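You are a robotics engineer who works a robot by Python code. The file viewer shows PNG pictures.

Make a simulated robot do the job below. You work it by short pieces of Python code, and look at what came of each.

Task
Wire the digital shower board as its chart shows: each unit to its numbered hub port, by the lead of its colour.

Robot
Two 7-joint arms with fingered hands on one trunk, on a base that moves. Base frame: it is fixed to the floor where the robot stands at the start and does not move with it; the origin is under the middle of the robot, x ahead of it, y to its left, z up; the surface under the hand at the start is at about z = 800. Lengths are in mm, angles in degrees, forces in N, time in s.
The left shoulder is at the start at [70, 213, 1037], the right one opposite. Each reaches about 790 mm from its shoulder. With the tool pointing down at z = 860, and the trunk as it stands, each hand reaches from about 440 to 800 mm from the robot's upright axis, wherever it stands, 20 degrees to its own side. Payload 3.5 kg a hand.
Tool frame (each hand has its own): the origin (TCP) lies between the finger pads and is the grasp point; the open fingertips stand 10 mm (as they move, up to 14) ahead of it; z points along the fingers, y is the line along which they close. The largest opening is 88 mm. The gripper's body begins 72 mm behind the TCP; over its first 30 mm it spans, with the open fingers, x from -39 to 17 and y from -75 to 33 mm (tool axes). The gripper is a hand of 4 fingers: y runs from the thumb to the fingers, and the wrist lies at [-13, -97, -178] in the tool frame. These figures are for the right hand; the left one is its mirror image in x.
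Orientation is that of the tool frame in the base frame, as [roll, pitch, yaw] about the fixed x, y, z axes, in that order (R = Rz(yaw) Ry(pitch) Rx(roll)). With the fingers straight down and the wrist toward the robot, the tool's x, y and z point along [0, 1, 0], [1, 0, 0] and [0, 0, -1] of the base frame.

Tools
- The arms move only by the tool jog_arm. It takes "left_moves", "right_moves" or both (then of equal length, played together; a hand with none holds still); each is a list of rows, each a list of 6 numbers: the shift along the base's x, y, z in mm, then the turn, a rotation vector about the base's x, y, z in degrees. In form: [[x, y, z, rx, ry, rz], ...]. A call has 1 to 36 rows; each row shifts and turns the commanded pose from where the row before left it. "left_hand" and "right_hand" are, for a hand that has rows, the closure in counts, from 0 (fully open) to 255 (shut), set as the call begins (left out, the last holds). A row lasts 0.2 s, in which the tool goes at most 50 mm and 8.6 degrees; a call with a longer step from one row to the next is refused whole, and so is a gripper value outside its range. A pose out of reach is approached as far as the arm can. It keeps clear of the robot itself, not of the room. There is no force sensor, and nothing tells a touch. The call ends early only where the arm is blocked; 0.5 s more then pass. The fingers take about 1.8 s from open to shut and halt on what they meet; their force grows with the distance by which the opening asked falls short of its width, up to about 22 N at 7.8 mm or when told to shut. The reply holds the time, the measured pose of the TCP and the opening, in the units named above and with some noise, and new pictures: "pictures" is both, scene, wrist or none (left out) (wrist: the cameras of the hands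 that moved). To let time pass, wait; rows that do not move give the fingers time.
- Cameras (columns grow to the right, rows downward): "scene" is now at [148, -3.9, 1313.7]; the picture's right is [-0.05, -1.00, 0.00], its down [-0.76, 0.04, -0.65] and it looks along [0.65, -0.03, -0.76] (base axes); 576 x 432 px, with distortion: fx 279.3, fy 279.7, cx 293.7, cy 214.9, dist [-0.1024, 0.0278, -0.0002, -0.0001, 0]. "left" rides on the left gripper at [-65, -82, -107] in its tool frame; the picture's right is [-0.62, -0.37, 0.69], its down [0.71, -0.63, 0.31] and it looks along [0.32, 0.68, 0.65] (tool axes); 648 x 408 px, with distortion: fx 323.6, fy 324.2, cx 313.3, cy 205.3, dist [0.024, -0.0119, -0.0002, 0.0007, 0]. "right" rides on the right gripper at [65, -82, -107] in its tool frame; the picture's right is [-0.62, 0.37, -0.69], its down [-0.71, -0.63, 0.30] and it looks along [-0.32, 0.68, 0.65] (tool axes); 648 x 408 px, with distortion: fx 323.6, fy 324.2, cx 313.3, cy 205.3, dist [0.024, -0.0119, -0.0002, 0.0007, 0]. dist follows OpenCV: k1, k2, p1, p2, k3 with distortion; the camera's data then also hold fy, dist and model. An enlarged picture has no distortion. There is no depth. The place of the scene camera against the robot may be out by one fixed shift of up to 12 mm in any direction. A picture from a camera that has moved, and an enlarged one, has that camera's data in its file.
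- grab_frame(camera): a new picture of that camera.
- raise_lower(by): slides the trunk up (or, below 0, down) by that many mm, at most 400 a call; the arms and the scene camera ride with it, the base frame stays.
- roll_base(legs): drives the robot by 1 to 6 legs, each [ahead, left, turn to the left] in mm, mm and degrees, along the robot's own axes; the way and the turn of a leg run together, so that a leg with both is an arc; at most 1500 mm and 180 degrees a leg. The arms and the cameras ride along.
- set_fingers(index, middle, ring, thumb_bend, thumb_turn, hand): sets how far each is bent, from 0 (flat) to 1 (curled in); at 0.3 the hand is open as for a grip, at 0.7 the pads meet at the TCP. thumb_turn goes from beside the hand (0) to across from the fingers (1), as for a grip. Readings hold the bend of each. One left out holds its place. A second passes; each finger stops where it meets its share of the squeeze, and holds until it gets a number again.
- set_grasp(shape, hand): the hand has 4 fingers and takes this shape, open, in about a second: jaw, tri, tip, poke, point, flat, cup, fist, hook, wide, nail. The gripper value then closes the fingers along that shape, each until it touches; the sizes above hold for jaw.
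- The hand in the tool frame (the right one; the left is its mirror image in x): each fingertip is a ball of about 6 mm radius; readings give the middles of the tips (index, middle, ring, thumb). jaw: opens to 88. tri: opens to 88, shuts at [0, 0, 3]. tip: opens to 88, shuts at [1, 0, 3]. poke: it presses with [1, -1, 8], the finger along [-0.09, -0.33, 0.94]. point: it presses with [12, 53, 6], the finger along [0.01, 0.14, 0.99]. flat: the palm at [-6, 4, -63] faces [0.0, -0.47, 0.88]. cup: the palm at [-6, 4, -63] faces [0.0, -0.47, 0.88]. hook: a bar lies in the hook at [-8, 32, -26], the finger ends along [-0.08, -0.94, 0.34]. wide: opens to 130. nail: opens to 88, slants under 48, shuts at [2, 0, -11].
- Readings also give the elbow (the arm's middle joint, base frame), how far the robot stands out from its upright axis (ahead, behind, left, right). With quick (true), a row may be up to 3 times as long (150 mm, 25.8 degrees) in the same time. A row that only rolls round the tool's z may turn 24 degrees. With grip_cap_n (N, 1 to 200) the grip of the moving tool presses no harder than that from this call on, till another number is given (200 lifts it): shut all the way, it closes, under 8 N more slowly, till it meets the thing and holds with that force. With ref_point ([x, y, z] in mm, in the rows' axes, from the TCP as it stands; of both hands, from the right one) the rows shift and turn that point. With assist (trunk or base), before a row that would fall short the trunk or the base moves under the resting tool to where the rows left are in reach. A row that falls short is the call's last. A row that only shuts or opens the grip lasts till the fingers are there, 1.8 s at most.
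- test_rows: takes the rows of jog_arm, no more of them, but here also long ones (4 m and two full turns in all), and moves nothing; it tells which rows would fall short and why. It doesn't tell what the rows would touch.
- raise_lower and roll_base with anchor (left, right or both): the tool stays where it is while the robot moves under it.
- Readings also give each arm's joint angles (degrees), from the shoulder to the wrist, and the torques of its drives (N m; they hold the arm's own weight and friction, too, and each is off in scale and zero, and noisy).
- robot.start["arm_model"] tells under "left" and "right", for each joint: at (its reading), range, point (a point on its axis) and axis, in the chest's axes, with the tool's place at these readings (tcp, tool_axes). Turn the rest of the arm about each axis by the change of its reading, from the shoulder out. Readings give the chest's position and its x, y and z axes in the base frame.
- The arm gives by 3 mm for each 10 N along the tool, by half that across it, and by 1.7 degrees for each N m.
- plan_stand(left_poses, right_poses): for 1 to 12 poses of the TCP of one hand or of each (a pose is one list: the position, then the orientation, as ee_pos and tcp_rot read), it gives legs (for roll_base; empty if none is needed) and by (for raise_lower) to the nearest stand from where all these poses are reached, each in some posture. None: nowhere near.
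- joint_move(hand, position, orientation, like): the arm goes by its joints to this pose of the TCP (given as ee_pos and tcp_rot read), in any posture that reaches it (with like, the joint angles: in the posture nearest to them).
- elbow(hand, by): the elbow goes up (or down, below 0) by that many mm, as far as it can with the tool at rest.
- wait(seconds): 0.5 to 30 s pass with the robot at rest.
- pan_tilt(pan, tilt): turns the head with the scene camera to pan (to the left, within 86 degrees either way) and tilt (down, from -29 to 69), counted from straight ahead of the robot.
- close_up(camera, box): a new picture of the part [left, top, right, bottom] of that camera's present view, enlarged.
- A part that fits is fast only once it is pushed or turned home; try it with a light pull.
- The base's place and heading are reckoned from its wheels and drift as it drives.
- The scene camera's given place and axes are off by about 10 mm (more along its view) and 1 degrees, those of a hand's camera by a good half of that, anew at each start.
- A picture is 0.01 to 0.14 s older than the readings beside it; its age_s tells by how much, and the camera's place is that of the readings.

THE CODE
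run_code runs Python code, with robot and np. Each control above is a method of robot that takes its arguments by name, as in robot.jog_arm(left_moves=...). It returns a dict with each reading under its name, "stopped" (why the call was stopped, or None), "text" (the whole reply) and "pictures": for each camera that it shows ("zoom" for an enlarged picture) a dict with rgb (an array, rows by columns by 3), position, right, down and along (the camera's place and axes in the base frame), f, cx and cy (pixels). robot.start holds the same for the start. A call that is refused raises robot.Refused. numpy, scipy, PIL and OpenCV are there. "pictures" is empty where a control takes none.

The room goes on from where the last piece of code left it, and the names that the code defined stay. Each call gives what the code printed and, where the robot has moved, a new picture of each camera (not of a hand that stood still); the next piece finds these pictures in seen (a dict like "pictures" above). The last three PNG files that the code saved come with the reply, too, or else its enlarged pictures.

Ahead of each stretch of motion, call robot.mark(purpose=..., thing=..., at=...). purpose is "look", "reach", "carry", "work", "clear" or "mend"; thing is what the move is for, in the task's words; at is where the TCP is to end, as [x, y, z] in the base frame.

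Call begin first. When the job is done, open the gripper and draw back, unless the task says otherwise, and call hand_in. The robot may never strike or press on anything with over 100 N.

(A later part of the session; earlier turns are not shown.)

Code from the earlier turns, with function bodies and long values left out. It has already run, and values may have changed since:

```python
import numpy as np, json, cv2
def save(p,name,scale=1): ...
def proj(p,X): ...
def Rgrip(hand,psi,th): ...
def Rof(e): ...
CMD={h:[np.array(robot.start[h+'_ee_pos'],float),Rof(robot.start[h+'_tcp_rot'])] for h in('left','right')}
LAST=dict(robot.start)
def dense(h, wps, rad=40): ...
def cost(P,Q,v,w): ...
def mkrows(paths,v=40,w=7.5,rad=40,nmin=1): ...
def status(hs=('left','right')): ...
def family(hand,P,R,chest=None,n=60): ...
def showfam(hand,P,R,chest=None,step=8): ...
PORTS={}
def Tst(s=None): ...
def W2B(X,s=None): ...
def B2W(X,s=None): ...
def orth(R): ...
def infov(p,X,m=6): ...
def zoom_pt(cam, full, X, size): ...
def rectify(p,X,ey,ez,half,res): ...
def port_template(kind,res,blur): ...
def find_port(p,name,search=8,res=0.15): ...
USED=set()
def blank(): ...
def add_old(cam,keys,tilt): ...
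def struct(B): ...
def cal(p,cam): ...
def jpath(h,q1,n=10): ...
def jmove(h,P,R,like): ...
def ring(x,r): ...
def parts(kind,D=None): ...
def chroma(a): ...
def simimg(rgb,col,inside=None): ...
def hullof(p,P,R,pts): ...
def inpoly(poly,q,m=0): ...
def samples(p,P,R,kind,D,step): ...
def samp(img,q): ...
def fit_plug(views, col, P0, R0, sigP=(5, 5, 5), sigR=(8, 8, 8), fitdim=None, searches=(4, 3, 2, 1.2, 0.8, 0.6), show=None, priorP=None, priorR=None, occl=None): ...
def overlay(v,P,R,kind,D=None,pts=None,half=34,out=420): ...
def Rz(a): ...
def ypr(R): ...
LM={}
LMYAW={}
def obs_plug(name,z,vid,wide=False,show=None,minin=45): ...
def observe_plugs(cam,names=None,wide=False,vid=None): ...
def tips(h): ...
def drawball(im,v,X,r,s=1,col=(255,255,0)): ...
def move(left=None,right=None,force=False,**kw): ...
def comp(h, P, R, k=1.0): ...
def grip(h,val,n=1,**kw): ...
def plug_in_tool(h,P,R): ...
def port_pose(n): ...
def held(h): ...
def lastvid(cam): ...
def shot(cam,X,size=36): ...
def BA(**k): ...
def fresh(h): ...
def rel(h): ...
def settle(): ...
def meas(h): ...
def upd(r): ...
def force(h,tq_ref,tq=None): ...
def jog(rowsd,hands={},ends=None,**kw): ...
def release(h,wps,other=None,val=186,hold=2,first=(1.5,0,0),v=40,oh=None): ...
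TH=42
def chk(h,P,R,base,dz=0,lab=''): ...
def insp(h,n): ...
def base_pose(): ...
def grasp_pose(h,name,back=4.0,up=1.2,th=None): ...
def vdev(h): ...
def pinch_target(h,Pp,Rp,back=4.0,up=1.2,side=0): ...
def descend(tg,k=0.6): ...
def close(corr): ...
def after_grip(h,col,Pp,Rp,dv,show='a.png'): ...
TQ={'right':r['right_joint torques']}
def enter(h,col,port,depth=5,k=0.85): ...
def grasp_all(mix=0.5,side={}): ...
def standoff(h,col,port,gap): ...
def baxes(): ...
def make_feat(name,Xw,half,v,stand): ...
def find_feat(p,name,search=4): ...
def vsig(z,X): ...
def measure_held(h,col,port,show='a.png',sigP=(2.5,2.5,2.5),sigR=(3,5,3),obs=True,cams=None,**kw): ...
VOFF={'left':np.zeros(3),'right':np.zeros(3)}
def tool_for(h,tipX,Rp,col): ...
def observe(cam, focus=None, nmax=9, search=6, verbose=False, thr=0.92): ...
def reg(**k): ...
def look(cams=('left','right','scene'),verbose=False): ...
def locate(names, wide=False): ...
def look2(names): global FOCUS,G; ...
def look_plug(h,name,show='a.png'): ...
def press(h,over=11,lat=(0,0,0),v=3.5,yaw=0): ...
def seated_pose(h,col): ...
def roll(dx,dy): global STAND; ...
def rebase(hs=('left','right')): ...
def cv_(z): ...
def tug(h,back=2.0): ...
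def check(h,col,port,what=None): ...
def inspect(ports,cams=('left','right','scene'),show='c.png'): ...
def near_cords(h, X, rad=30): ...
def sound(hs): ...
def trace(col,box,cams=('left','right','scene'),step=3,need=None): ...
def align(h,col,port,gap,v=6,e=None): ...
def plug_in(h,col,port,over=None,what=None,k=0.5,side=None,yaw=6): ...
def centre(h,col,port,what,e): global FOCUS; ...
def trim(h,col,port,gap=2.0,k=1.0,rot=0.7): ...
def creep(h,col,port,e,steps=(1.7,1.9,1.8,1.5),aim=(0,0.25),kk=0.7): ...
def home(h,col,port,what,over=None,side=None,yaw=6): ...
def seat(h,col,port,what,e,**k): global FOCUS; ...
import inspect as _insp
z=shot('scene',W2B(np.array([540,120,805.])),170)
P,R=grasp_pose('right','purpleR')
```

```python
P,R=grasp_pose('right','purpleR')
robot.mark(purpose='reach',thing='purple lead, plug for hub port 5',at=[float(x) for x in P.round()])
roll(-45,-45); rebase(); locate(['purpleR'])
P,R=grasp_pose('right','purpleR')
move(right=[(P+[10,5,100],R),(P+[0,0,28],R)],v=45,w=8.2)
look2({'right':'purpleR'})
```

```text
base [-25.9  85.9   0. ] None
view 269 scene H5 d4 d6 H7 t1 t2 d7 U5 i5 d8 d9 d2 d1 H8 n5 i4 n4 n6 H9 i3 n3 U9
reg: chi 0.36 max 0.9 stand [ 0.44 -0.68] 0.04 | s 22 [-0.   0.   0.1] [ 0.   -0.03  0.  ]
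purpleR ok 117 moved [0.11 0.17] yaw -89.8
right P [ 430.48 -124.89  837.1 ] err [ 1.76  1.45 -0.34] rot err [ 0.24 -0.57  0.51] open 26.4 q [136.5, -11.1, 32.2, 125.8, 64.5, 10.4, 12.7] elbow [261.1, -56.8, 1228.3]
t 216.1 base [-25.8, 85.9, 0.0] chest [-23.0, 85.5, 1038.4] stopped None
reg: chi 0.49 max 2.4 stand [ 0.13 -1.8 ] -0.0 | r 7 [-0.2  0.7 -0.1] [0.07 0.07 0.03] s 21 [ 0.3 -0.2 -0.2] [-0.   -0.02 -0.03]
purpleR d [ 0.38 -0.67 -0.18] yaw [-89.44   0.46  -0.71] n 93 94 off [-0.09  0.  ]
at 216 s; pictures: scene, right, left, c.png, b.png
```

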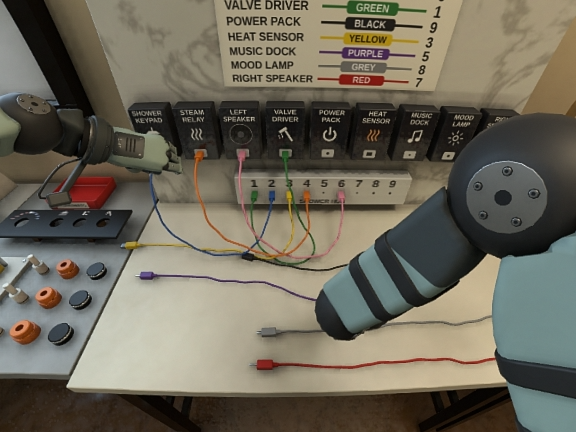

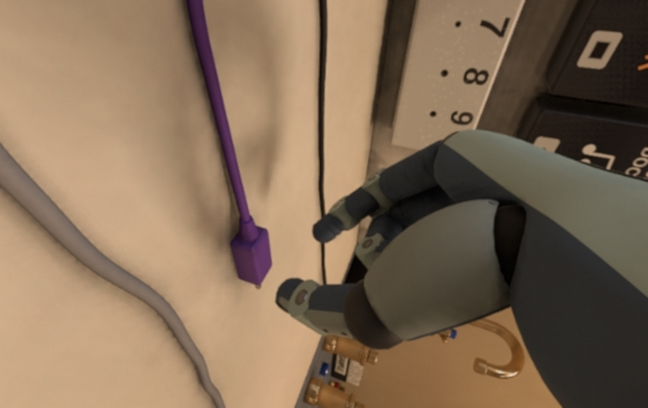

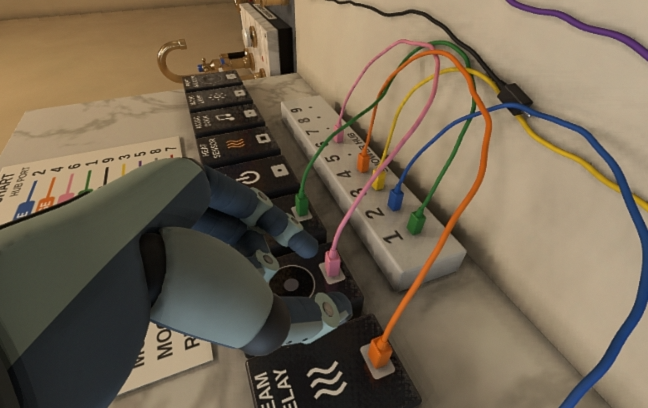

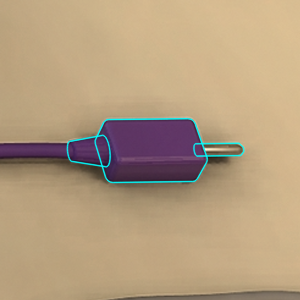

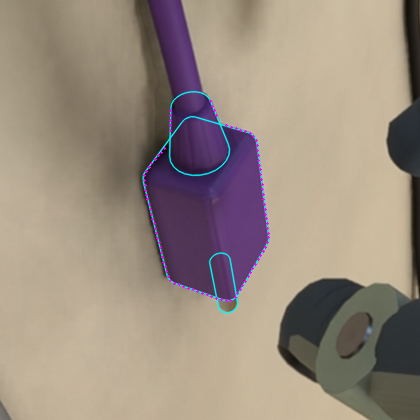

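```python
ok=grasp_all(side={'right':1.0}); print(ok,sound(['right'])); VOFF['right']=np.zeros(3)
```

```text
right off target [ 1.72 -0.77  0.39]
right closed 11.9 [0.4, 11.5, 3.2] [0.2, -13.4, 2.0]
right in tool: before [-2.83  0.07  7.09] fit [-3.91 -0.17  7.36] ypr [-89.77   0.79  -2.67] 44 46
True True
at 219 s; pictures: scene, right, b.png
```

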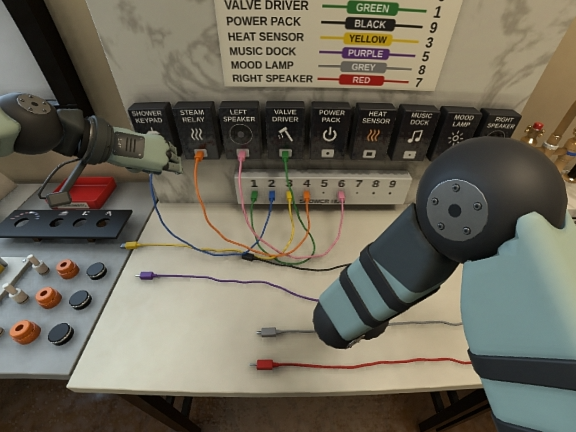

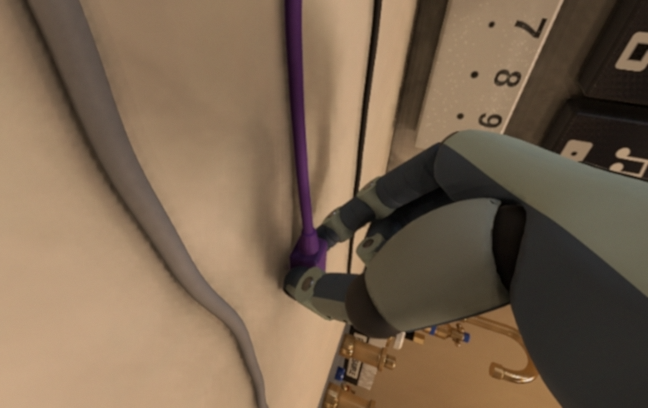

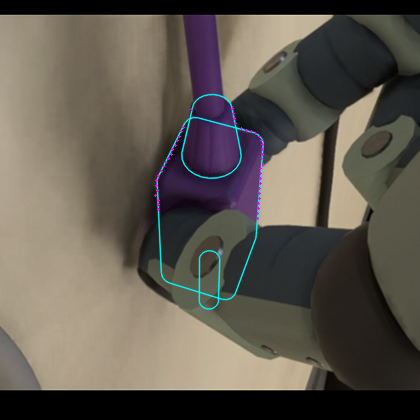

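```python
Ps,Rs=standoff('right','purple','H5',10)
robot.mark(purpose='carry',thing='purple lead, plug to hub port 5',at=[float(x) for x in Ps.round()])
P0=CMD['right'][0]
move(right=[(P0+[5,0,70],None),(np.array([570,-50,935.]),Rgrip('right',-25,TH)),(Ps+[-22,0,32],Rs),(Ps+[0,0,1],Rs)],v=42,rad=30)
FOCUS=[W2B(PORTS['H5'])]
e=measure_held('right','purple','H5',sigP=(3,3,3))
```

```text
right P [669.65  -2.94 872.23] err [ 1.53 -1.06 -2.79] rot err [0.53 0.5  0.25] open 11.8 q [115.2, 17.9, 29.4, 69.1, -15.1, -18.4, -107.8] elbow [312.4, -204.3, 1136.3]
t 222.3 base [-25.8, 85.9, 0.0] chest [-23.1, 84.4, 1037.1] stopped None
reg: chi 0.47 max 2.4 stand [-0.09 -1.88] 0.01 | l 11 [ 0.2 -0.6  0.2] [-0.06 -0.12 -0.06] r 4 [0.  0.9 0.6] [-0.08  0.03  0.01] s 10 [ 0.2 -0.2 -0.2] [-0.03 -0.   -0.02]
purple H5 TIP [-8.87  1.17  0.22] ypr [ 2.3 -2.6  2.5] in tool [-3.6 -0.1  6.8] chg [ 0.3  0.  -0.5] n 86 102 sd [0.2 0.2 0.2 0.9 0.3 0.7] sv [0.2 0.2 0.3] off [ 0.1  0.   0.2 -0.2  0.  -0.2]
at 223 s; pictures: scene, right, a.png
```

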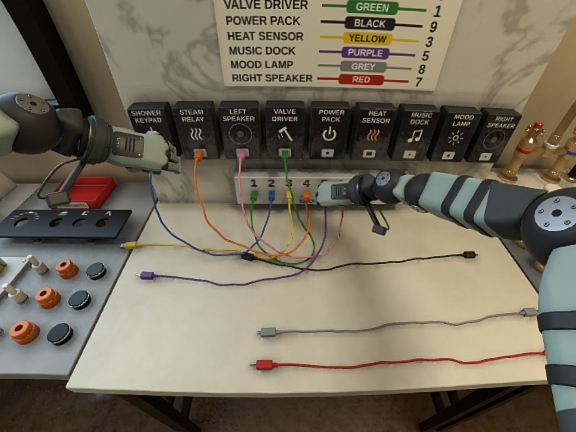

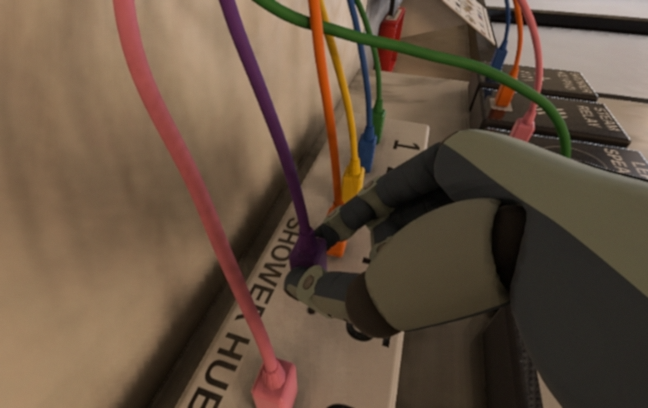

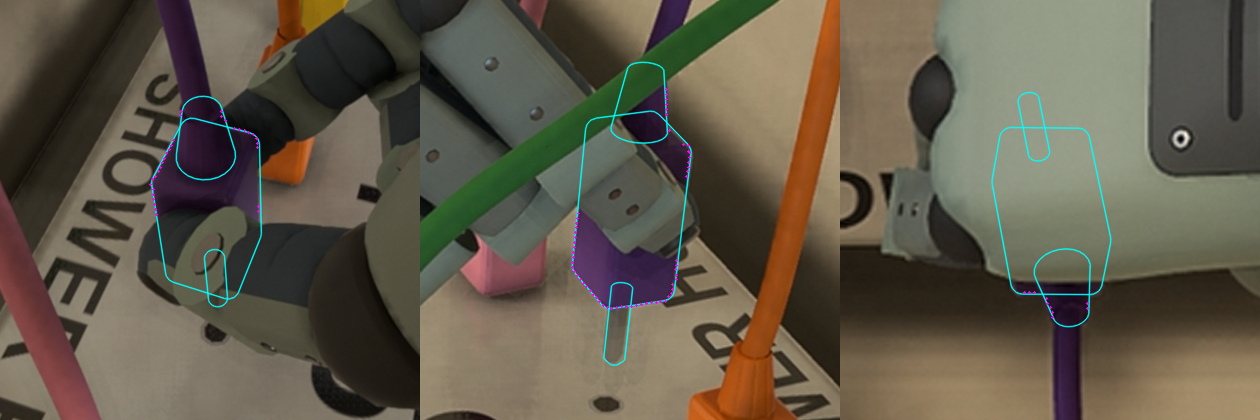

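```python
print(seat('right','purple','H5','hub port 5',e))
```

```text
reg: chi 0.46 max 2.4 stand [-0.11 -1.63] 0.02 | l 10 [ 0.4 -0.5  0.2] [-0.06 -0.11 -0.06] r 4 [-0.5  0.1  1.5] [-0.06 -0.03  0.06] s 10 [ 0.3 -0.3 -0.2] [-0.03 -0.   -0.  ]
purple H5 TIP [-5.01 -0.28  1.08] ypr [-0.6 -0.9 -0.5] in tool [-3.8 -0.4  6.7] chg [-0.1 -0.3 -0.1] n 98 114 sd [0.2 0.2 0.2 0.9 0.3 0.5] sv [0.2 0.2 0.3] off [ 0.2  0.1  0.3 -0.2  0.  -0.1]
trim [ 1.83 -0.02 -0.56]
reg: chi 0.45 max 2.4 stand [ 0.01 -1.25] 0.04 | l 10 [ 0.4 -0.2  0.2] [-0.06 -0.11 -0.04] r 4 [-1.1 -1.2  0.4] [ 0.01 -0.03  0.06] s 10 [ 0.3 -0.1 -0.2] [-0.02  0.    0.03]
purple H5 TIP [-3.57 -0.91  1.  ] ypr [-0.1 -0.2 -0.4] in tool [-3.6 -0.2  6.5] chg [ 0.2  0.2 -0.2] n 107 115 sd [0.2 0.2 0.2 0.9 0.3 0.5] sv [0.2 0.2 0.3] off [ 0.2  0.1  0.2 -0.1  0.   0. ]
reg: chi 0.41 max 1.4 stand [-0.   -0.81] 0.07 | l 9 [0.3 0.  0.2] [-0.06 -0.11 -0.01] r 4 [-0.4 -1.9 -0.3] [-0.06 -0.08  0.01] s 10 [ 0.2  0.  -0.2] [-0.01 -0.    0.05]
purple H5 TIP [-3.39 -2.18  0.37] ypr [-4.9  0.3 -0.2] in tool [-3.2 -0.2  6.7] chg [0.3 0.1 0.2] n 108 118 sd [0.2 0.2 0.2 0.8 0.3 0.5] sv [0.2 0.2 0.3] off [ 0.2  0.1  0.3 -0.2  0.1 -0.1]
reg: chi 0.40 max 1.4 stand [ 0.07 -0.68] 0.08 | l 8 [ 0.5 -0.   0.1] [-0.07 -0.09 -0.02] r 3 [-0.8  1.2  0. ] [-0.05  0.02  0.17] s 10 [ 0.3  0.2 -0.2] [-0.02 -0.    0.05]
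purple H5 TIP [-0.23  1.13 -0.31] ypr [-2.  -0.3  0.2] in tool [-3.3  0.2  6.9] chg [-0.1  0.4  0.2] n 116 123 sd [0.2 0.2 0.2 0.9 0.3 0.5] sv [0.2 0.3 0.3] off [ 0.2  0.1  0.2 -0.1  0.1  0.1]
at the face, off centre
NOT IN
False
at 228 s; pictures: scene, right, a.png
```

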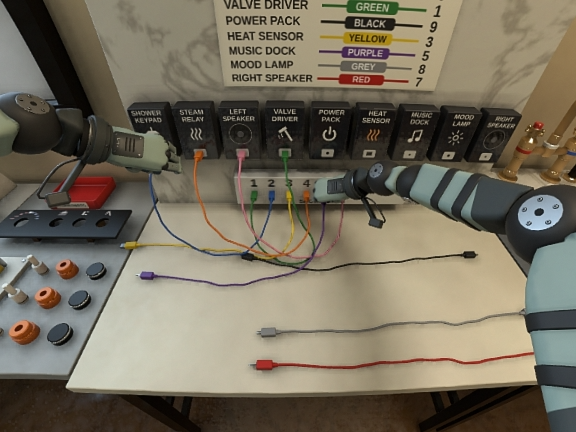

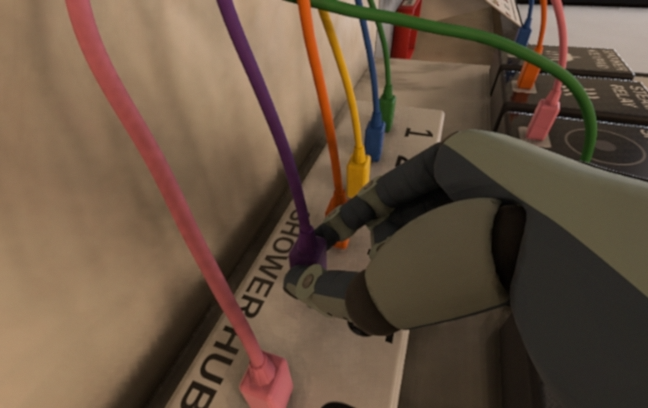

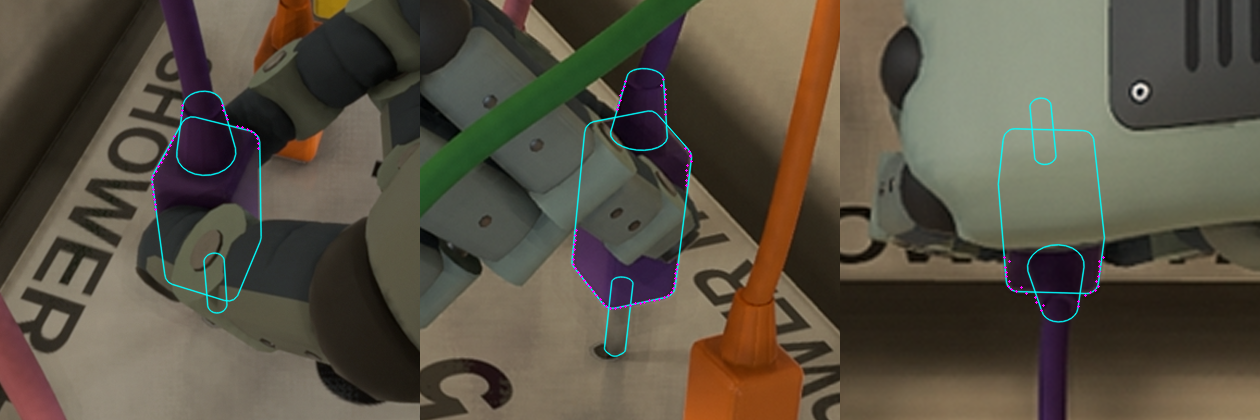

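```python
X=W2B(PORTS['H5'])
ims=[]
for c in ('left','right'):
    z=shot(c,X-[4,0,0],14); v=cv_(z); uv=proj(v,X)[0]; im=np.clip(z['rgb'].astype(float)*1.6,0,255).astype(np.uint8).copy()
    import cv2
    s=500/im.shape[0]; im=cv2.resize(im,None,fx=s,fy=s,interpolation=cv2.INTER_CUBIC); cv2.drawMarker(im,tuple(int(a) for a in uv*s),(0,255,0),cv2.MARKER_CROSS,8,1); ims.append(im[:500])
save(np.concatenate(ims,1),'b.png')
for i in range(2): e=measure_held('right','purple','H5')
print(meas('right')[0]-CMD['right'][0], force('right',TQ['right']))
```

```text
reg: chi 0.40 max 1.4 stand [ 0.07 -0.68] 0.08 | l 8 [ 0.5 -0.   0.1] [-0.07 -0.09 -0.02] r 3 [-0.8  1.2  0. ] [-0.05  0.02  0.17] s 10 [ 0.3  0.2 -0.3] [-0.02 -0.01  0.05]
purple H5 TIP [-0.21  1.21 -0.38] ypr [-1.9 -0.2  0.2] in tool [-3.3  0.3  6.9] chg [0.  0.1 0. ] n 111 122 sd [0.2 0.2 0.2 0.9 0.3 0.5] sv [0.2 0.3 0.3] off [ 0.2  0.1  0.2 -0.1  0.1  0.1]
reg: chi 0.40 max 1.4 stand [ 0.07 -0.68] 0.08 | l 8 [ 0.5 -0.   0.1] [-0.07 -0.09 -0.02] r 3 [-0.8  1.2  0. ] [-0.05  0.02  0.18] s 10 [ 0.3  0.2 -0.3] [-0.02 -0.01  0.05]
purple H5 TIP [-0.17  1.21 -0.34] ypr [-1.9 -0.2  0.2] in tool [-3.4  0.3  7. ] chg [-0. -0.  0.] n 114 122 sd [0.2 0.2 0.2 0.9 0.3 0.5] sv [0.2 0.3 0.3] off [ 0.2  0.1  0.2 -0.1  0.   0.1]
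[ 2.02 -0.71 -1.15] [ 0.71  0.13 -0.29]
at 228 s; pictures: b.png, a.png
```

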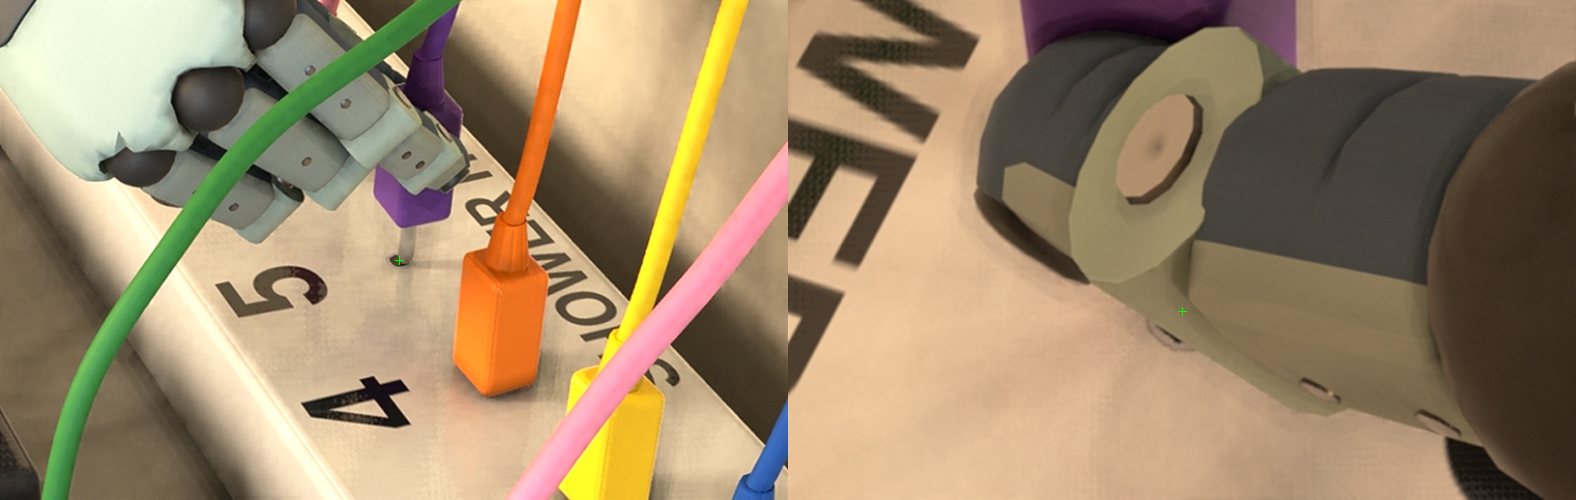

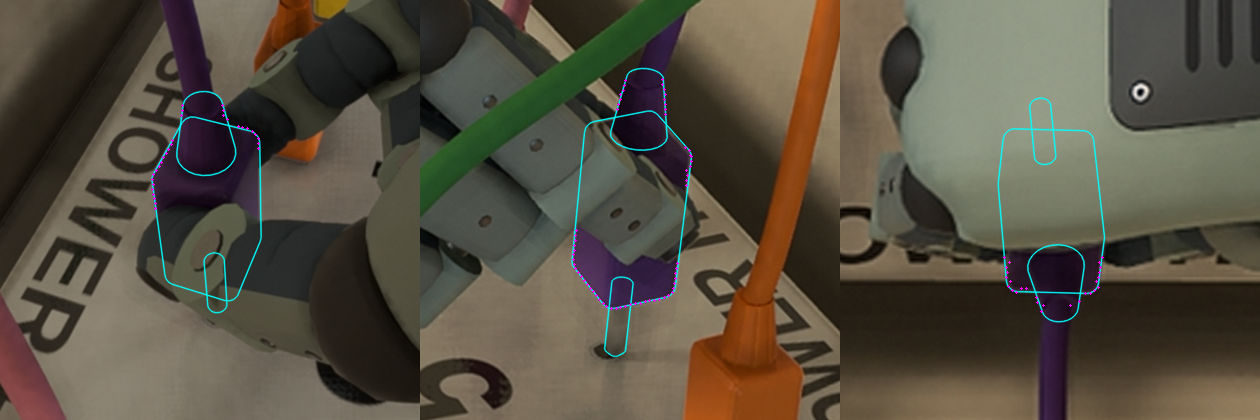

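```python
move(right=[(CMD['right'][0]+[-0.2,-1.0,0.5],None)],v=1.2,quiet=True); e=measure_held('right','purple','H5')
if abs(e[1])<0.8 and abs(e[2])<0.8:
    move(right=[(CMD['right'][0]+[2.6,-0.3*e[1],0.1-0.3*e[2]],None)],v=1.2,quiet=True); e=measure_held('right','purple','H5')
```

```text
reg: chi 0.40 max 1.4 stand [ 0.11 -0.52] 0.1 | l 8 [0.4 0.  0.2] [-0.06 -0.09 -0.  ] r 3 [-0.5  0.1  0.2] [-0.03  0.01  0.04] s 10 [ 0.3  0.3 -0.3] [-0.03 -0.01  0.07]
purple H5 TIP [-0.85  0.99  1.24] ypr [-1.6 -0.5  1. ] in tool [-3.5 -0.   6.8] chg [-0.1 -0.3 -0.1] n 114 123 sd [0.2 0.2 0.2 0.9 0.3 0.5] sv [0.2 0.3 0.3] off [ 0.2  0.1  0.2 -0.1 -0.   0.1]
at 229 s; pictures: scene, a.png
```

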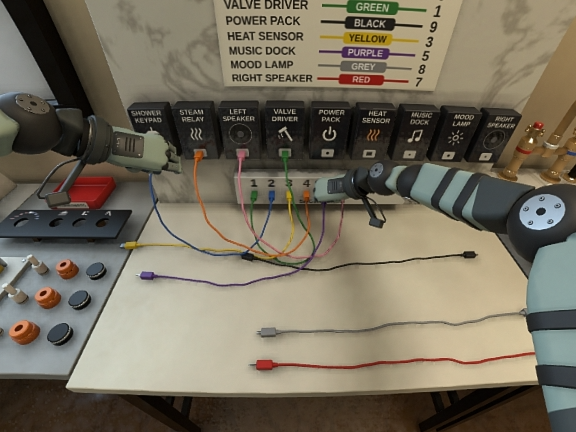

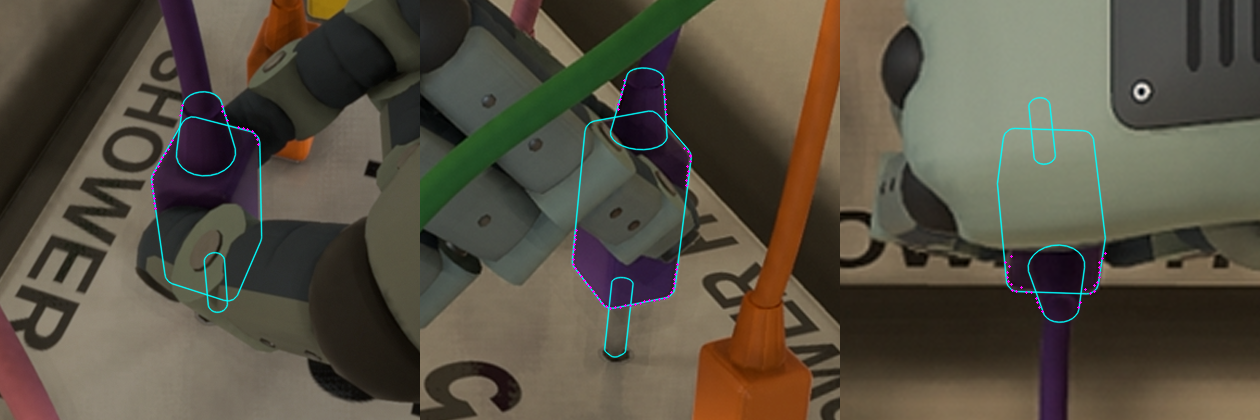

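```python
move(right=[(CMD['right'][0]+[0.6,-0.7,-0.7],None)],v=1.2,quiet=True); e=measure_held('right','purple','H5')
if abs(e[1])<0.85 and abs(e[2])<0.85:
    move(right=[(CMD['right'][0]+[2.4,-0.3*e[1],0.1-0.3*e[2]],None)],v=1.2,quiet=True); e=measure_held('right','purple','H5')
```

```text
reg: chi 0.39 max 1.4 stand [-0.03 -0.76] 0.09 | l 8 [ 0.5 -0.2  0.2] [-0.07 -0.09 -0.01] r 3 [-0.6  0.9 -0.3] [-0.08  0.03  0.14] s 10 [ 0.2  0.2 -0.2] [-0.03 -0.    0.05]
purple H5 TIP [-0.42  0.38 -0.03] ypr [-1.8 -0.2  0.5] in tool [-3.4  0.3  7.1] chg [0.1 0.3 0.3] n 114 121 sd [0.2 0.2 0.2 0.9 0.3 0.5] sv [0.2 0.3 0.3] off [ 0.2  0.1  0.2 -0.1  0.   0. ]
reg: chi 0.38 max 1.4 stand [-0.07 -0.86] 0.09 | l 8 [ 0.4 -0.3  0.3] [-0.07 -0.08 -0.01] r 3 [-0.5 -1.1  0.6] [-0.13 -0.07  0.08] s 10 [ 0.3  0.1 -0.3] [-0.03 -0.    0.05]
purple H5 TIP [2.35 0.09 0.43] ypr [-1.1 -1.3  0.5] in tool [-3.7  0.   6.9] chg [-0.3 -0.2 -0.2] n 110 123 sd [0.2 0.2 0.2 0.9 0.3 0.5] sv [0.2 0.3 0.3] off [ 0.2  0.1  0.2 -0.1  0.  -0. ]
at 230 s; pictures: scene, right, a.png
```

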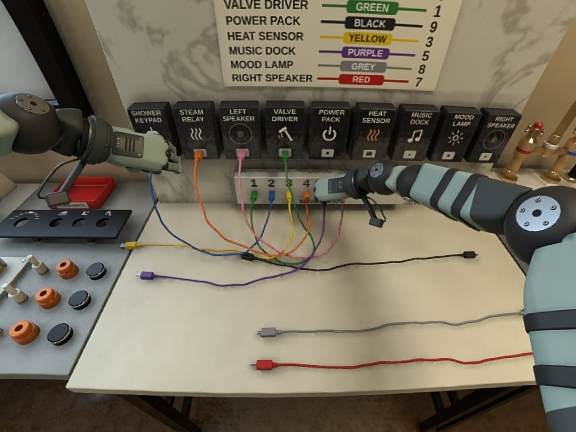

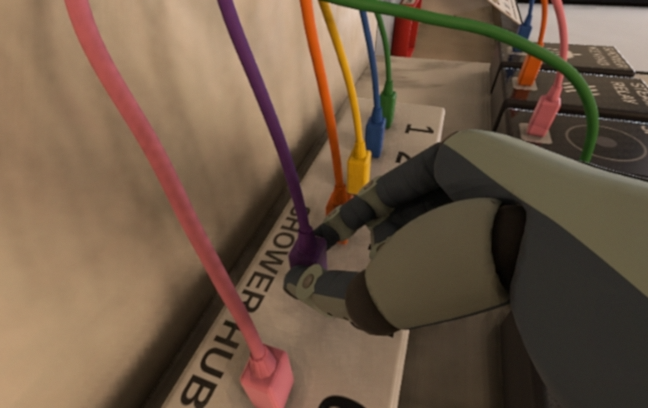

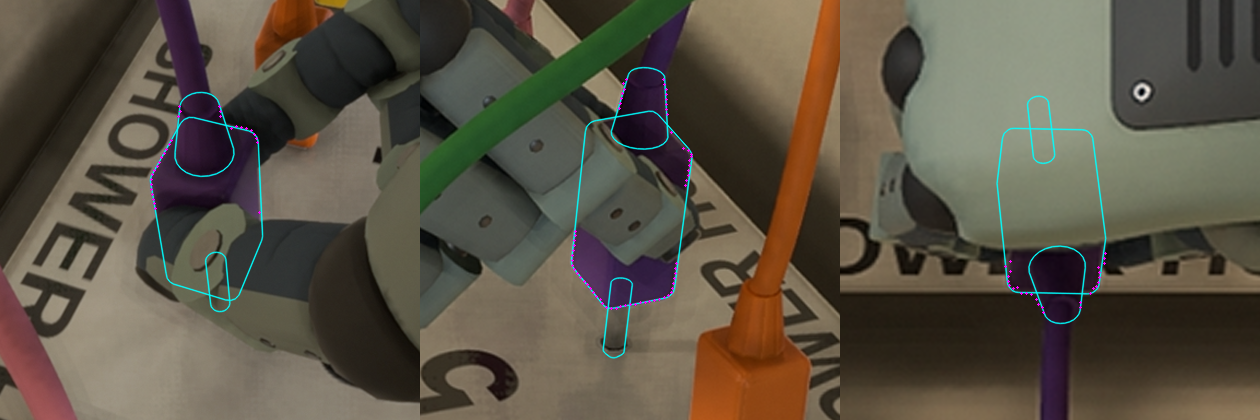

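```python
ok,e=creep('right','purple','H5',e); print(ok)
if ok: print(home('right','purple','H5','hub port 5',over=8.5,yaw=5))
```

```text
True
force [17.4   1.24 -1.81] err [-4.22  1.88 -0.6 ] [1.2, 10.1, 2.5] [1.9, -10.3, 1.0]
reg: chi 0.38 max 1.4 stand [-0.1  -0.64] 0.1 | l 7 [ 0.4 -0.4 -0.6] [-0.06  0.11  0.03] r 5 [-0.6 -0.1  0. ] [-0.03  0.01  0.08] s 13 [ 0.3  0.2 -0.4] [-0.02 -0.01  0.05]
purple H5 TIP [13.73  0.51  0.72] ypr [-0.4 -0.7  1.8] in tool [-1.2  0.8  5.1] chg [ 2.5  0.8 -1.8] n 117 129 sd [0.2 0.2 0.2 0.9 0.3 0.5] sv [0.2 0.3 0.3] off [ 0.2  0.1  0.2 -0.2 -0.   0.1]
pull force [-8.66  0.28  1.94] err [ 3.04 -1.21 -2.64]
reg: chi 0.37 max 1.4 stand [-0.11 -0.81] 0.08 | l 7 [ 0.3 -0.9  0.2] [-0.12  0.01  0.09] r 3 [-0.7  1.1  0.6] [ 0.02 -0.01  0.13] s 12 [ 0.2  0.3 -0.2] [-0.03 -0.01  0.03]
purple H5 TIP [13.86 -0.49  0.13] ypr [-0.1  0.5 -7.8] in tool [-4.7  0.7  6.1] chg [-3.5 -0.1  0.9] n 112 126 sd [0.3 0.2 0.2 0.9 0.5 0.7] sv [0.2 0.3 0.3] off [ 0.1 -0.   0.1 -0.1  0.1 -0.1]
HOLDS
True
at 234 s; pictures: scene, right, a.png
```

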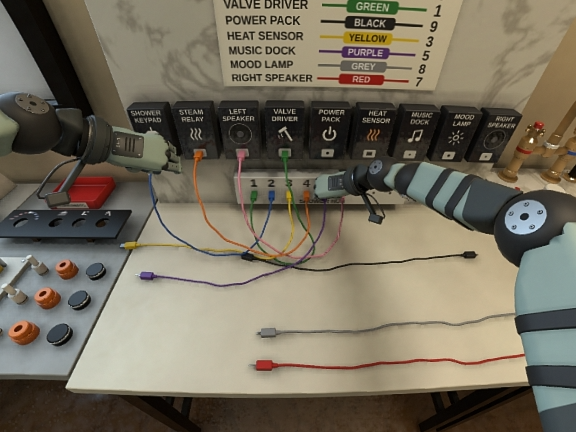

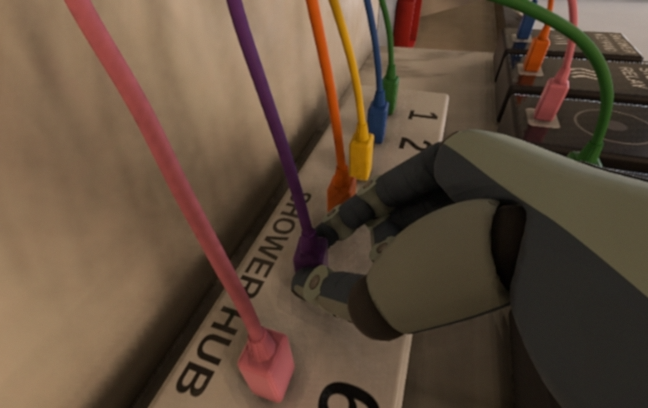

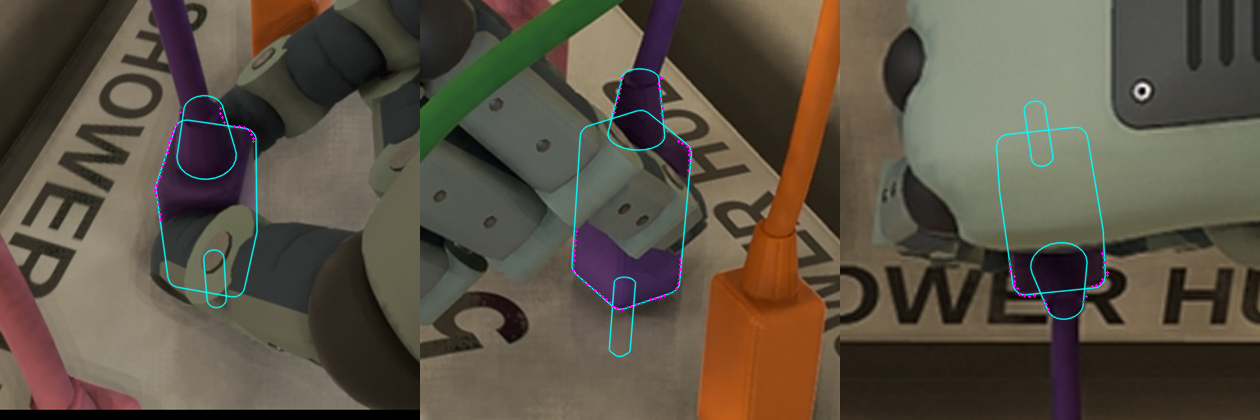

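```python
b=(-26,-80)
chk('right',*grasp_pose('right','blackR'),b,lab='pick')
for P in [(400,-430,1080),(380,-470,1000),(360,-430,1100),(330,-450,1000),(400,-480,950),(350,-400,1150)]:
    for psi,th in[(-90,42),(-60,42),(-30,42),(-60,20),(-90,15)]:
        chk('right',np.array(P,float),Rgrip('right',psi,th),b,lab=str((P,psi,th)))
z=shot('scene',W2B(np.array([560,-560,830.])),230); save(z['rgb'],'a.png')
```

```text
pick right (-26, -80) 0 [(26, [122, 4, 25, 96, 58, 17, -20], [309, -300, 1171])]
((400, -430, 1080), -90, 42) right (-26, -80) 0 []
((400, -430, 1080), -60, 42) right (-26, -80) 0 []
((400, -430, 1080), -30, 42) right (-26, -80) 0 [(1, [169, -9, -64, 121, -73, -17, -84], [115, -276, 1325])]
((400, -430, 1080), -60, 20) right (-26, -80) 0 [(1, [169, -14, -57, 114, -59, -25, -41], [114, -248, 1322])]
((400, -430, 1080), -90, 15) right (-26, -80) 0 []
((380, -470, 1000), -90, 42) right (-26, -80) 0 []
((380, -470, 1000), -60, 42) right (-26, -80) 0 [(5, [162, -17, -62, 139, -53, 8, -75], [144, -233, 1310])]
((380, -470, 1000), -30, 42) right (-26, -80) 0 [(8, [162, 3, -68, 128, -72, -12, -104], [144, -336, 1313])]
((380, -470, 1000), -60, 20) right (-26, -80) 0 [(9, [161, -7, -64, 124, -59, -15, -58], [152, -283, 1313])]
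((380, -470, 1000), -90, 15) right (-26, -80) 0 [(4, [166, -15, -52, 127, -36, -12, -28], [130, -242, 1316])]
((360, -430, 1100), -90, 42) right (-26, -80) 0 []
((360, -430, 1100), -60, 42) right (-26, -80) 0 []
((360, -430, 1100), -30, 42) right (-26, -80) 0 []
((360, -430, 1100), -60, 20) right (-26, -80) 0 [(0, [170, -18, -67, 117, -69, -29, -41], [105, -229, 1320])]
((360, -430, 1100), -90, 15) right (-26, -80) 0 []
((330, -450, 1000), -90, 42) right (-26, -80) 0 []
((330, -450, 1000), -60, 42) right (-26, -80) 0 []
((330, -450, 1000), -30, 42) right (-26, -80) 0 [(5, [165, -1, -78, 139, -75, -17, -112], [125, -316, 1322])]
((330, -450, 1000), -60, 20) right (-26, -80) 0 [(8, [162, -13, -74, 135, -66, -17, -65], [142, -252, 1314])]
((330, -450, 1000), -90, 15) right (-26, -80) 0 []
((400, -480, 950), -90, 42) right (-26, -80) 0 [(6, [164, 38, 20, 135, 70, 19, -34], [135, -467, 1260])]
((400, -480, 950), -60, 42) right (-26, -80) 0 [(6, [159, -6, -52, 138, -44, 18, -79], [166, -286, 1308])]
((400, -480, 950), -30, 42) right (-26, -80) 0 [(17, [127, 102, 86, 126, 67, -5, -134], [20, -588, 1016])]
((400, -480, 950), -60, 20) right (-26, -80) 0 [(12, [158, 1, -56, 123, -51, -7, -63], [170, -321, 1304])]
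((400, -480, 950), -90, 15) right (-26, -80) 0 [(6, [164, -4, -42, 127, -24, -3, -31], [147, -293, 1316])]
((350, -400, 1150), -90, 42) right (-26, -80) 0 []
((350, -400, 1150), -60, 42) right (-26, -80) 0 []
((350, -400, 1150), -30, 42) right (-26, -80) 0 []
((350, -400, 1150), -60, 20) right (-26, -80) 0 []
((350, -400, 1150), -90, 15) right (-26, -80) 0 []
at 234 s; pictures: a.png
```

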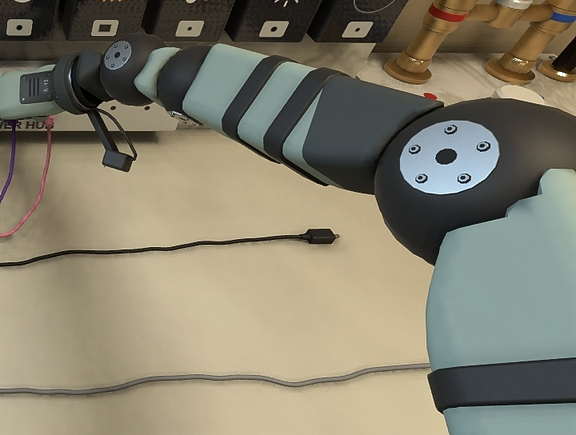

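```python
b=(-26,86)
chk('right',*grasp_pose('right','blackR'),b,lab='pick'); chk('right',*insp('right','H9'),b,lab='H9')
for P in [(400,-450,1000),(380,-470,950),(350,-440,1000),(330,-450,950)]:
    for psi,th in[(-90,42),(-60,42)]:
        chk('right',np.array(P,float),Rgrip('right',psi,th),b,lab=str((P,psi,th)))
chk('left',np.array([600,130,1055.]),Rgrip('left',0,TH),b,lab='obs')
P,R=grasp_pose('right','blackR')
r=move(right=[(CMD['right'][0]-CMD['right'][1][:,2]*32,None),(np.array([610,-90,960.]),Rgrip('right',-12,TH)),(P+[5,15,95],R),(P+[0,0,28],R),(P,R),(P+[-10,-20,60],R),(np.array([380,-460,970.]),Rgrip('right',-80,TH))],test=True,v=50,w=8.4)
```

```text
pick right (-26, 86) 0 [(44, [126, 26, 11, 95, 38, 24, -44], [278, -250, 1173])]
H9 right (-26, 86) 0 [(38, [103, 29, 35, 40, -15, -47, -118], [309, -256, 1074])]
((400, -450, 1000), -90, 42) right (-26, 86) 0 [(12, [158, -3, -52, 118, -18, 7, -47], [173, -135, 1304])]
((400, -450, 1000), -60, 42) right (-26, 86) 0 [(17, [153, 8, -72, 111, -60, 2, -78], [182, -197, 1290])]
((380, -470, 950), -90, 42) right (-26, 86) 0 [(18, [152, 3, -56, 121, -22, 17, -52], [195, -167, 1290])]
((380, -470, 950), -60, 42) right (-26, 86) 0 [(20, [150, 16, -72, 113, -62, 7, -87], [188, -237, 1272])]
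((350, -440, 1000), -90, 42) right (-26, 86) 0 [(14, [156, -9, -65, 128, -32, 10, -52], [176, -106, 1302])]
((350, -440, 1000), -60, 42) right (-26, 86) 0 [(15, [155, 7, -80, 120, -67, 0, -86], [169, -191, 1299])]
((330, -450, 950), -90, 42) right (-26, 86) 0 [(12, [151, -3, -67, 132, -36, 21, -58], [199, -140, 1290])]
((330, -450, 950), -60, 42) right (-26, 86) 0 [(16, [153, 15, -80, 124, -68, 5, -97], [172, -232, 1284])]
obs left (-26, 86) 0 [(36, [134, 24, 56, 82, 23, -23, -112], [256, 397, 1220])]
20 rows: every row is in reach
right fingertips at the last pose, as now bent (base frame): [[392.0, -458.0, 966.0], [374.0, -432.0, 1011.0], [374.0, -439.0, 1024.0], [372.0, -464.0, 970.0]]
at 234 s; pictures: scene
```

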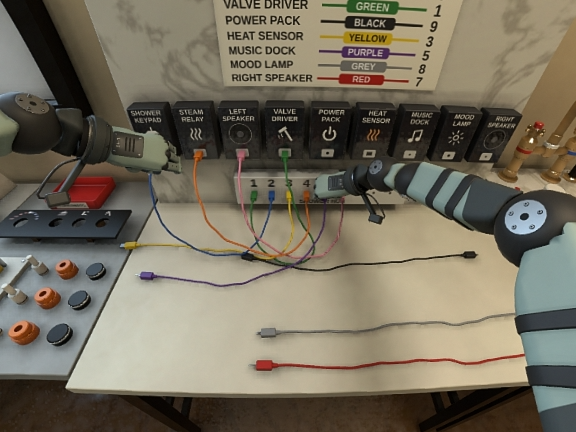

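```python
USED.add('H5'); locate(['blackR'])
P,R=grasp_pose('right','blackR')
robot.mark(purpose='clear',thing='purple lead in hub port 5',at=[610,-90,965])
release('right',[(np.array([625,-60,955.]),Rgrip('right',-5,TH))],first=(2.0,0,0))
robot.mark(purpose='reach',thing='black lead, plug for hub port 9',at=[float(x) for x in P.round()])
move(right=[(P+[5,15,95],R),(P+[0,0,28],R)],v=45,w=8.2)
look2({'right':'blackR'})
inspect(['H5'])
```

```text
blackR ok 110 moved [-0.26  0.34] yaw -89.2
right P [623.99 -58.22 953.26] err [-1.01  1.78 -1.74] rot err [0.55 0.5  0.22] open 22.5 q [135.5, 25.7, 24.8, 87.3, -6.5, -17.7, -106.2] elbow [253.8, -245.7, 1213.1]
t 235.6 base [-25.8, 85.9, 0.0] chest [-22.3, 83.6, 1037.6] stopped None
right P [ 550.15 -352.59  835.66] err [-1.09  0.74 -1.79] rot err [ 0.5  -0.41  0.28] open 22.5 q [131.3, 27.5, 11.9, 97.2, 39.9, 23.5, -46.1] elbow [261.2, -258.7, 1192.4]
t 239.0 base [-25.8, 85.9, 0.0] chest [-22.6, 83.4, 1037.8] stopped None
reg: chi 0.36 max 1.4 stand [-0.17 -0.74] 0.08 | r 0 [ 0. -0.  0.] [-0. -0. -0.] s 24 [0.3 0.1 0.2] [-0.02  0.03  0.05]
blackR d [-1.12 -0.09 -0.16] yaw [-87.95   0.84   0.2 ] n 71 76 off [-0.09  0.06]
H5 purple gap -0.60 +-0.7 lat [-0.21 -0.28] [-0.7  0.5 -9.8] ['l', 's'] 197
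at 239 s; pictures: scene, right, b.png, c.png
```

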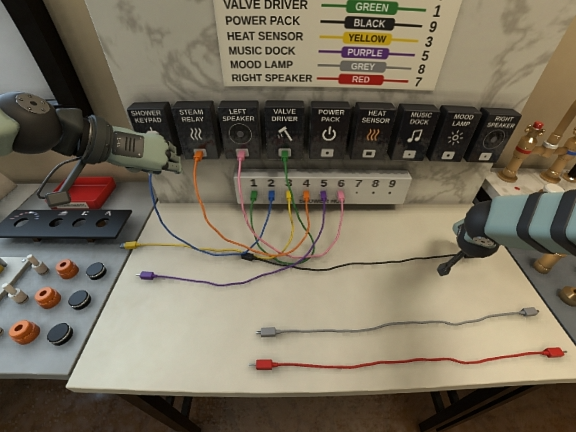

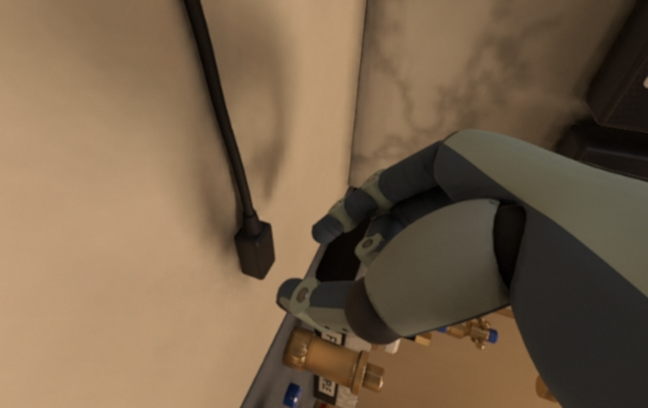

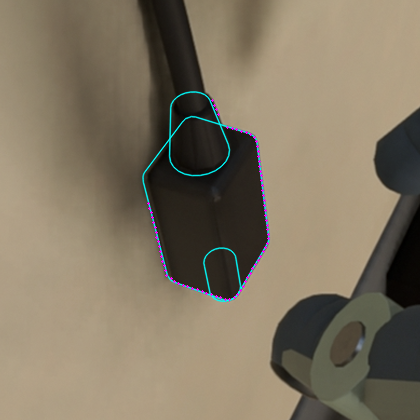

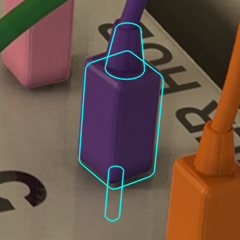

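```python
ok=grasp_all(); print(ok,sound(['right'])); VOFF['right']=np.zeros(3)
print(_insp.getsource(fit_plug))
```

```text
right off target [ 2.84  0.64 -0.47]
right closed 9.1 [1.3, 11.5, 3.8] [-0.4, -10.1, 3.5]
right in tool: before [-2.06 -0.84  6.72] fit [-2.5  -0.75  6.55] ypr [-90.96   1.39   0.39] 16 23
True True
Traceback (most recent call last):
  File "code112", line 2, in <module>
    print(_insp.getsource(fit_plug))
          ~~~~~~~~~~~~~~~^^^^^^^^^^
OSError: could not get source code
at 241 s; pictures: scene, right, b.png
```

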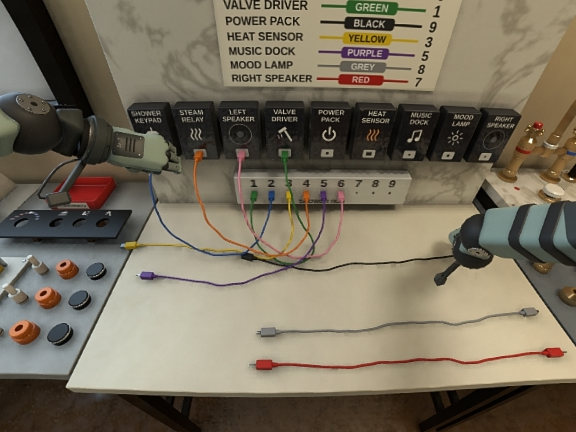

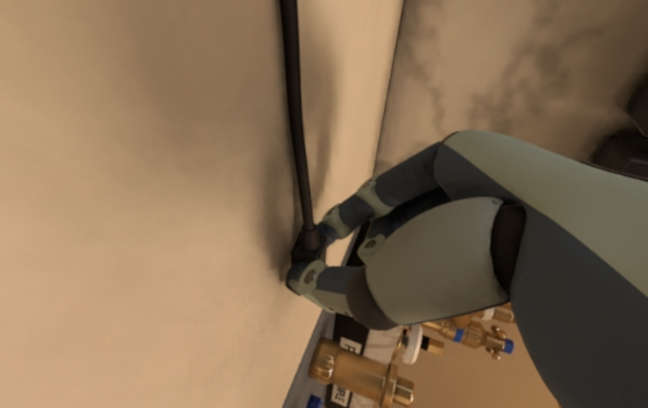

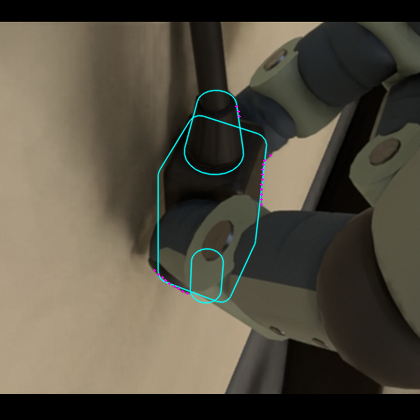

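```python
P0=CMD['right'][0]
path=[(P0+[-5,5,60],None),(np.array([420,-375,930.]),Rgrip('right',-88,TH)),(np.array([335,-475,985.]),Rgrip('right',-82,TH))]
r=move(right=path,test=True,v=28,rad=50)
if 'short' not in r['text']:
    robot.mark(purpose='carry',thing='black lead, drawn free of the other cords on the way to hub port 9',at=[335,-475,985])
    move(right=path,v=28,rad=50)
    z=shot('scene',W2B(np.array([500,0,805.])),200); save(z['rgb'],'a.png')
```

```text
14 rows: every row is in reach
right fingertips at the last pose, as now bent (base frame): [[348.0, -473.0, 981.0], [330.0, -452.0, 1020.0], [328.0, -458.0, 1035.0], [327.0, -476.0, 983.0]]
right P [ 336.83 -474.3   983.71] err [ 1.83  0.7  -1.29] rot err [ 0.35 -0.63  0.24] open 7.8 q [169.9, 8.6, -62.5, 125.4, -27.5, 8.6, -74.2] elbow [108.1, -198.2, 1318.1]
t 245.0 base [-25.8, 85.9, 0.0] chest [-23.3, 85.1, 1037.7] stopped None
at 246 s; pictures: scene, right, a.png
```

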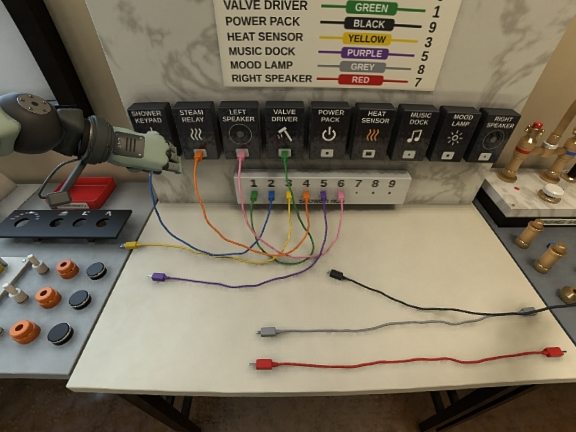

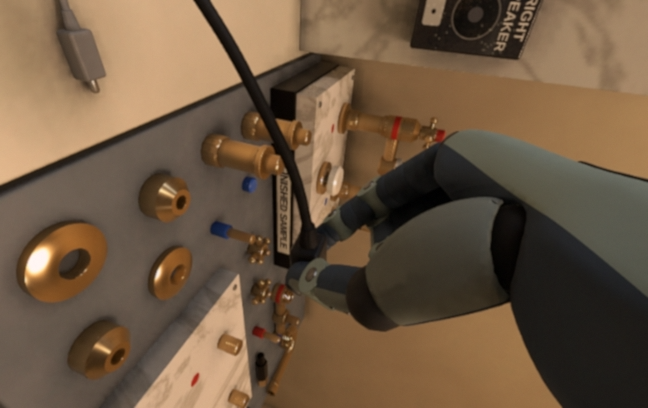

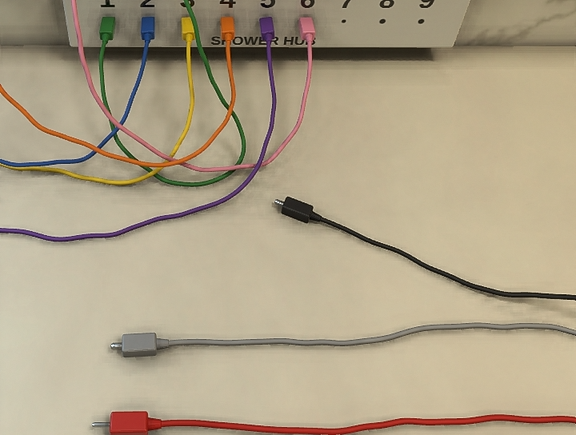

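```python
P,R=held('right'); z=shot('right',P,30); im=np.clip(z['rgb'].astype(float)**0.6*9.2,0,255).astype(np.uint8); z['rgb']=im
save(overlay(cv_(z),P,R,'barrel',half=30,out=500),'b.png'); print(LAST['right_fingertips'],LAST['right_opening'])
path=[(np.array([480,-490,1020.]),Rgrip('right',-75,TH)),(np.array([625,-450,1085.]),Rgrip('right',-55,TH))]
r=move(right=path,test=True,v=36,rad=80)
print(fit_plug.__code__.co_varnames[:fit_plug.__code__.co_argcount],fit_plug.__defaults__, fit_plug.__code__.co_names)
```

```text
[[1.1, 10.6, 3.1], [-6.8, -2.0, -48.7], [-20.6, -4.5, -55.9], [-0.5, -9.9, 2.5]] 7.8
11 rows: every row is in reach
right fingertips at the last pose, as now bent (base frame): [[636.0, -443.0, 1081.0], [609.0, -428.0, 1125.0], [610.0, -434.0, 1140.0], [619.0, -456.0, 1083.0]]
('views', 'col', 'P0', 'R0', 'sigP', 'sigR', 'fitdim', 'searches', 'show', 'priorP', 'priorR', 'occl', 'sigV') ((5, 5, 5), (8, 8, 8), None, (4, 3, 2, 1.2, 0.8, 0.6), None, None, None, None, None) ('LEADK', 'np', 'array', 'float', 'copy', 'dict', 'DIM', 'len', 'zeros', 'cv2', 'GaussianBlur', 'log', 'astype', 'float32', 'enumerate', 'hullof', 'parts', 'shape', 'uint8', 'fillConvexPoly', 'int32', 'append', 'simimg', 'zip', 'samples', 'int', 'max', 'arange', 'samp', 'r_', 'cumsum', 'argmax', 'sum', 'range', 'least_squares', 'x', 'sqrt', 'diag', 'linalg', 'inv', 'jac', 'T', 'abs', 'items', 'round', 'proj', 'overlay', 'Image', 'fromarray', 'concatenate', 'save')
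at 246 s; pictures: scene, b.png
```

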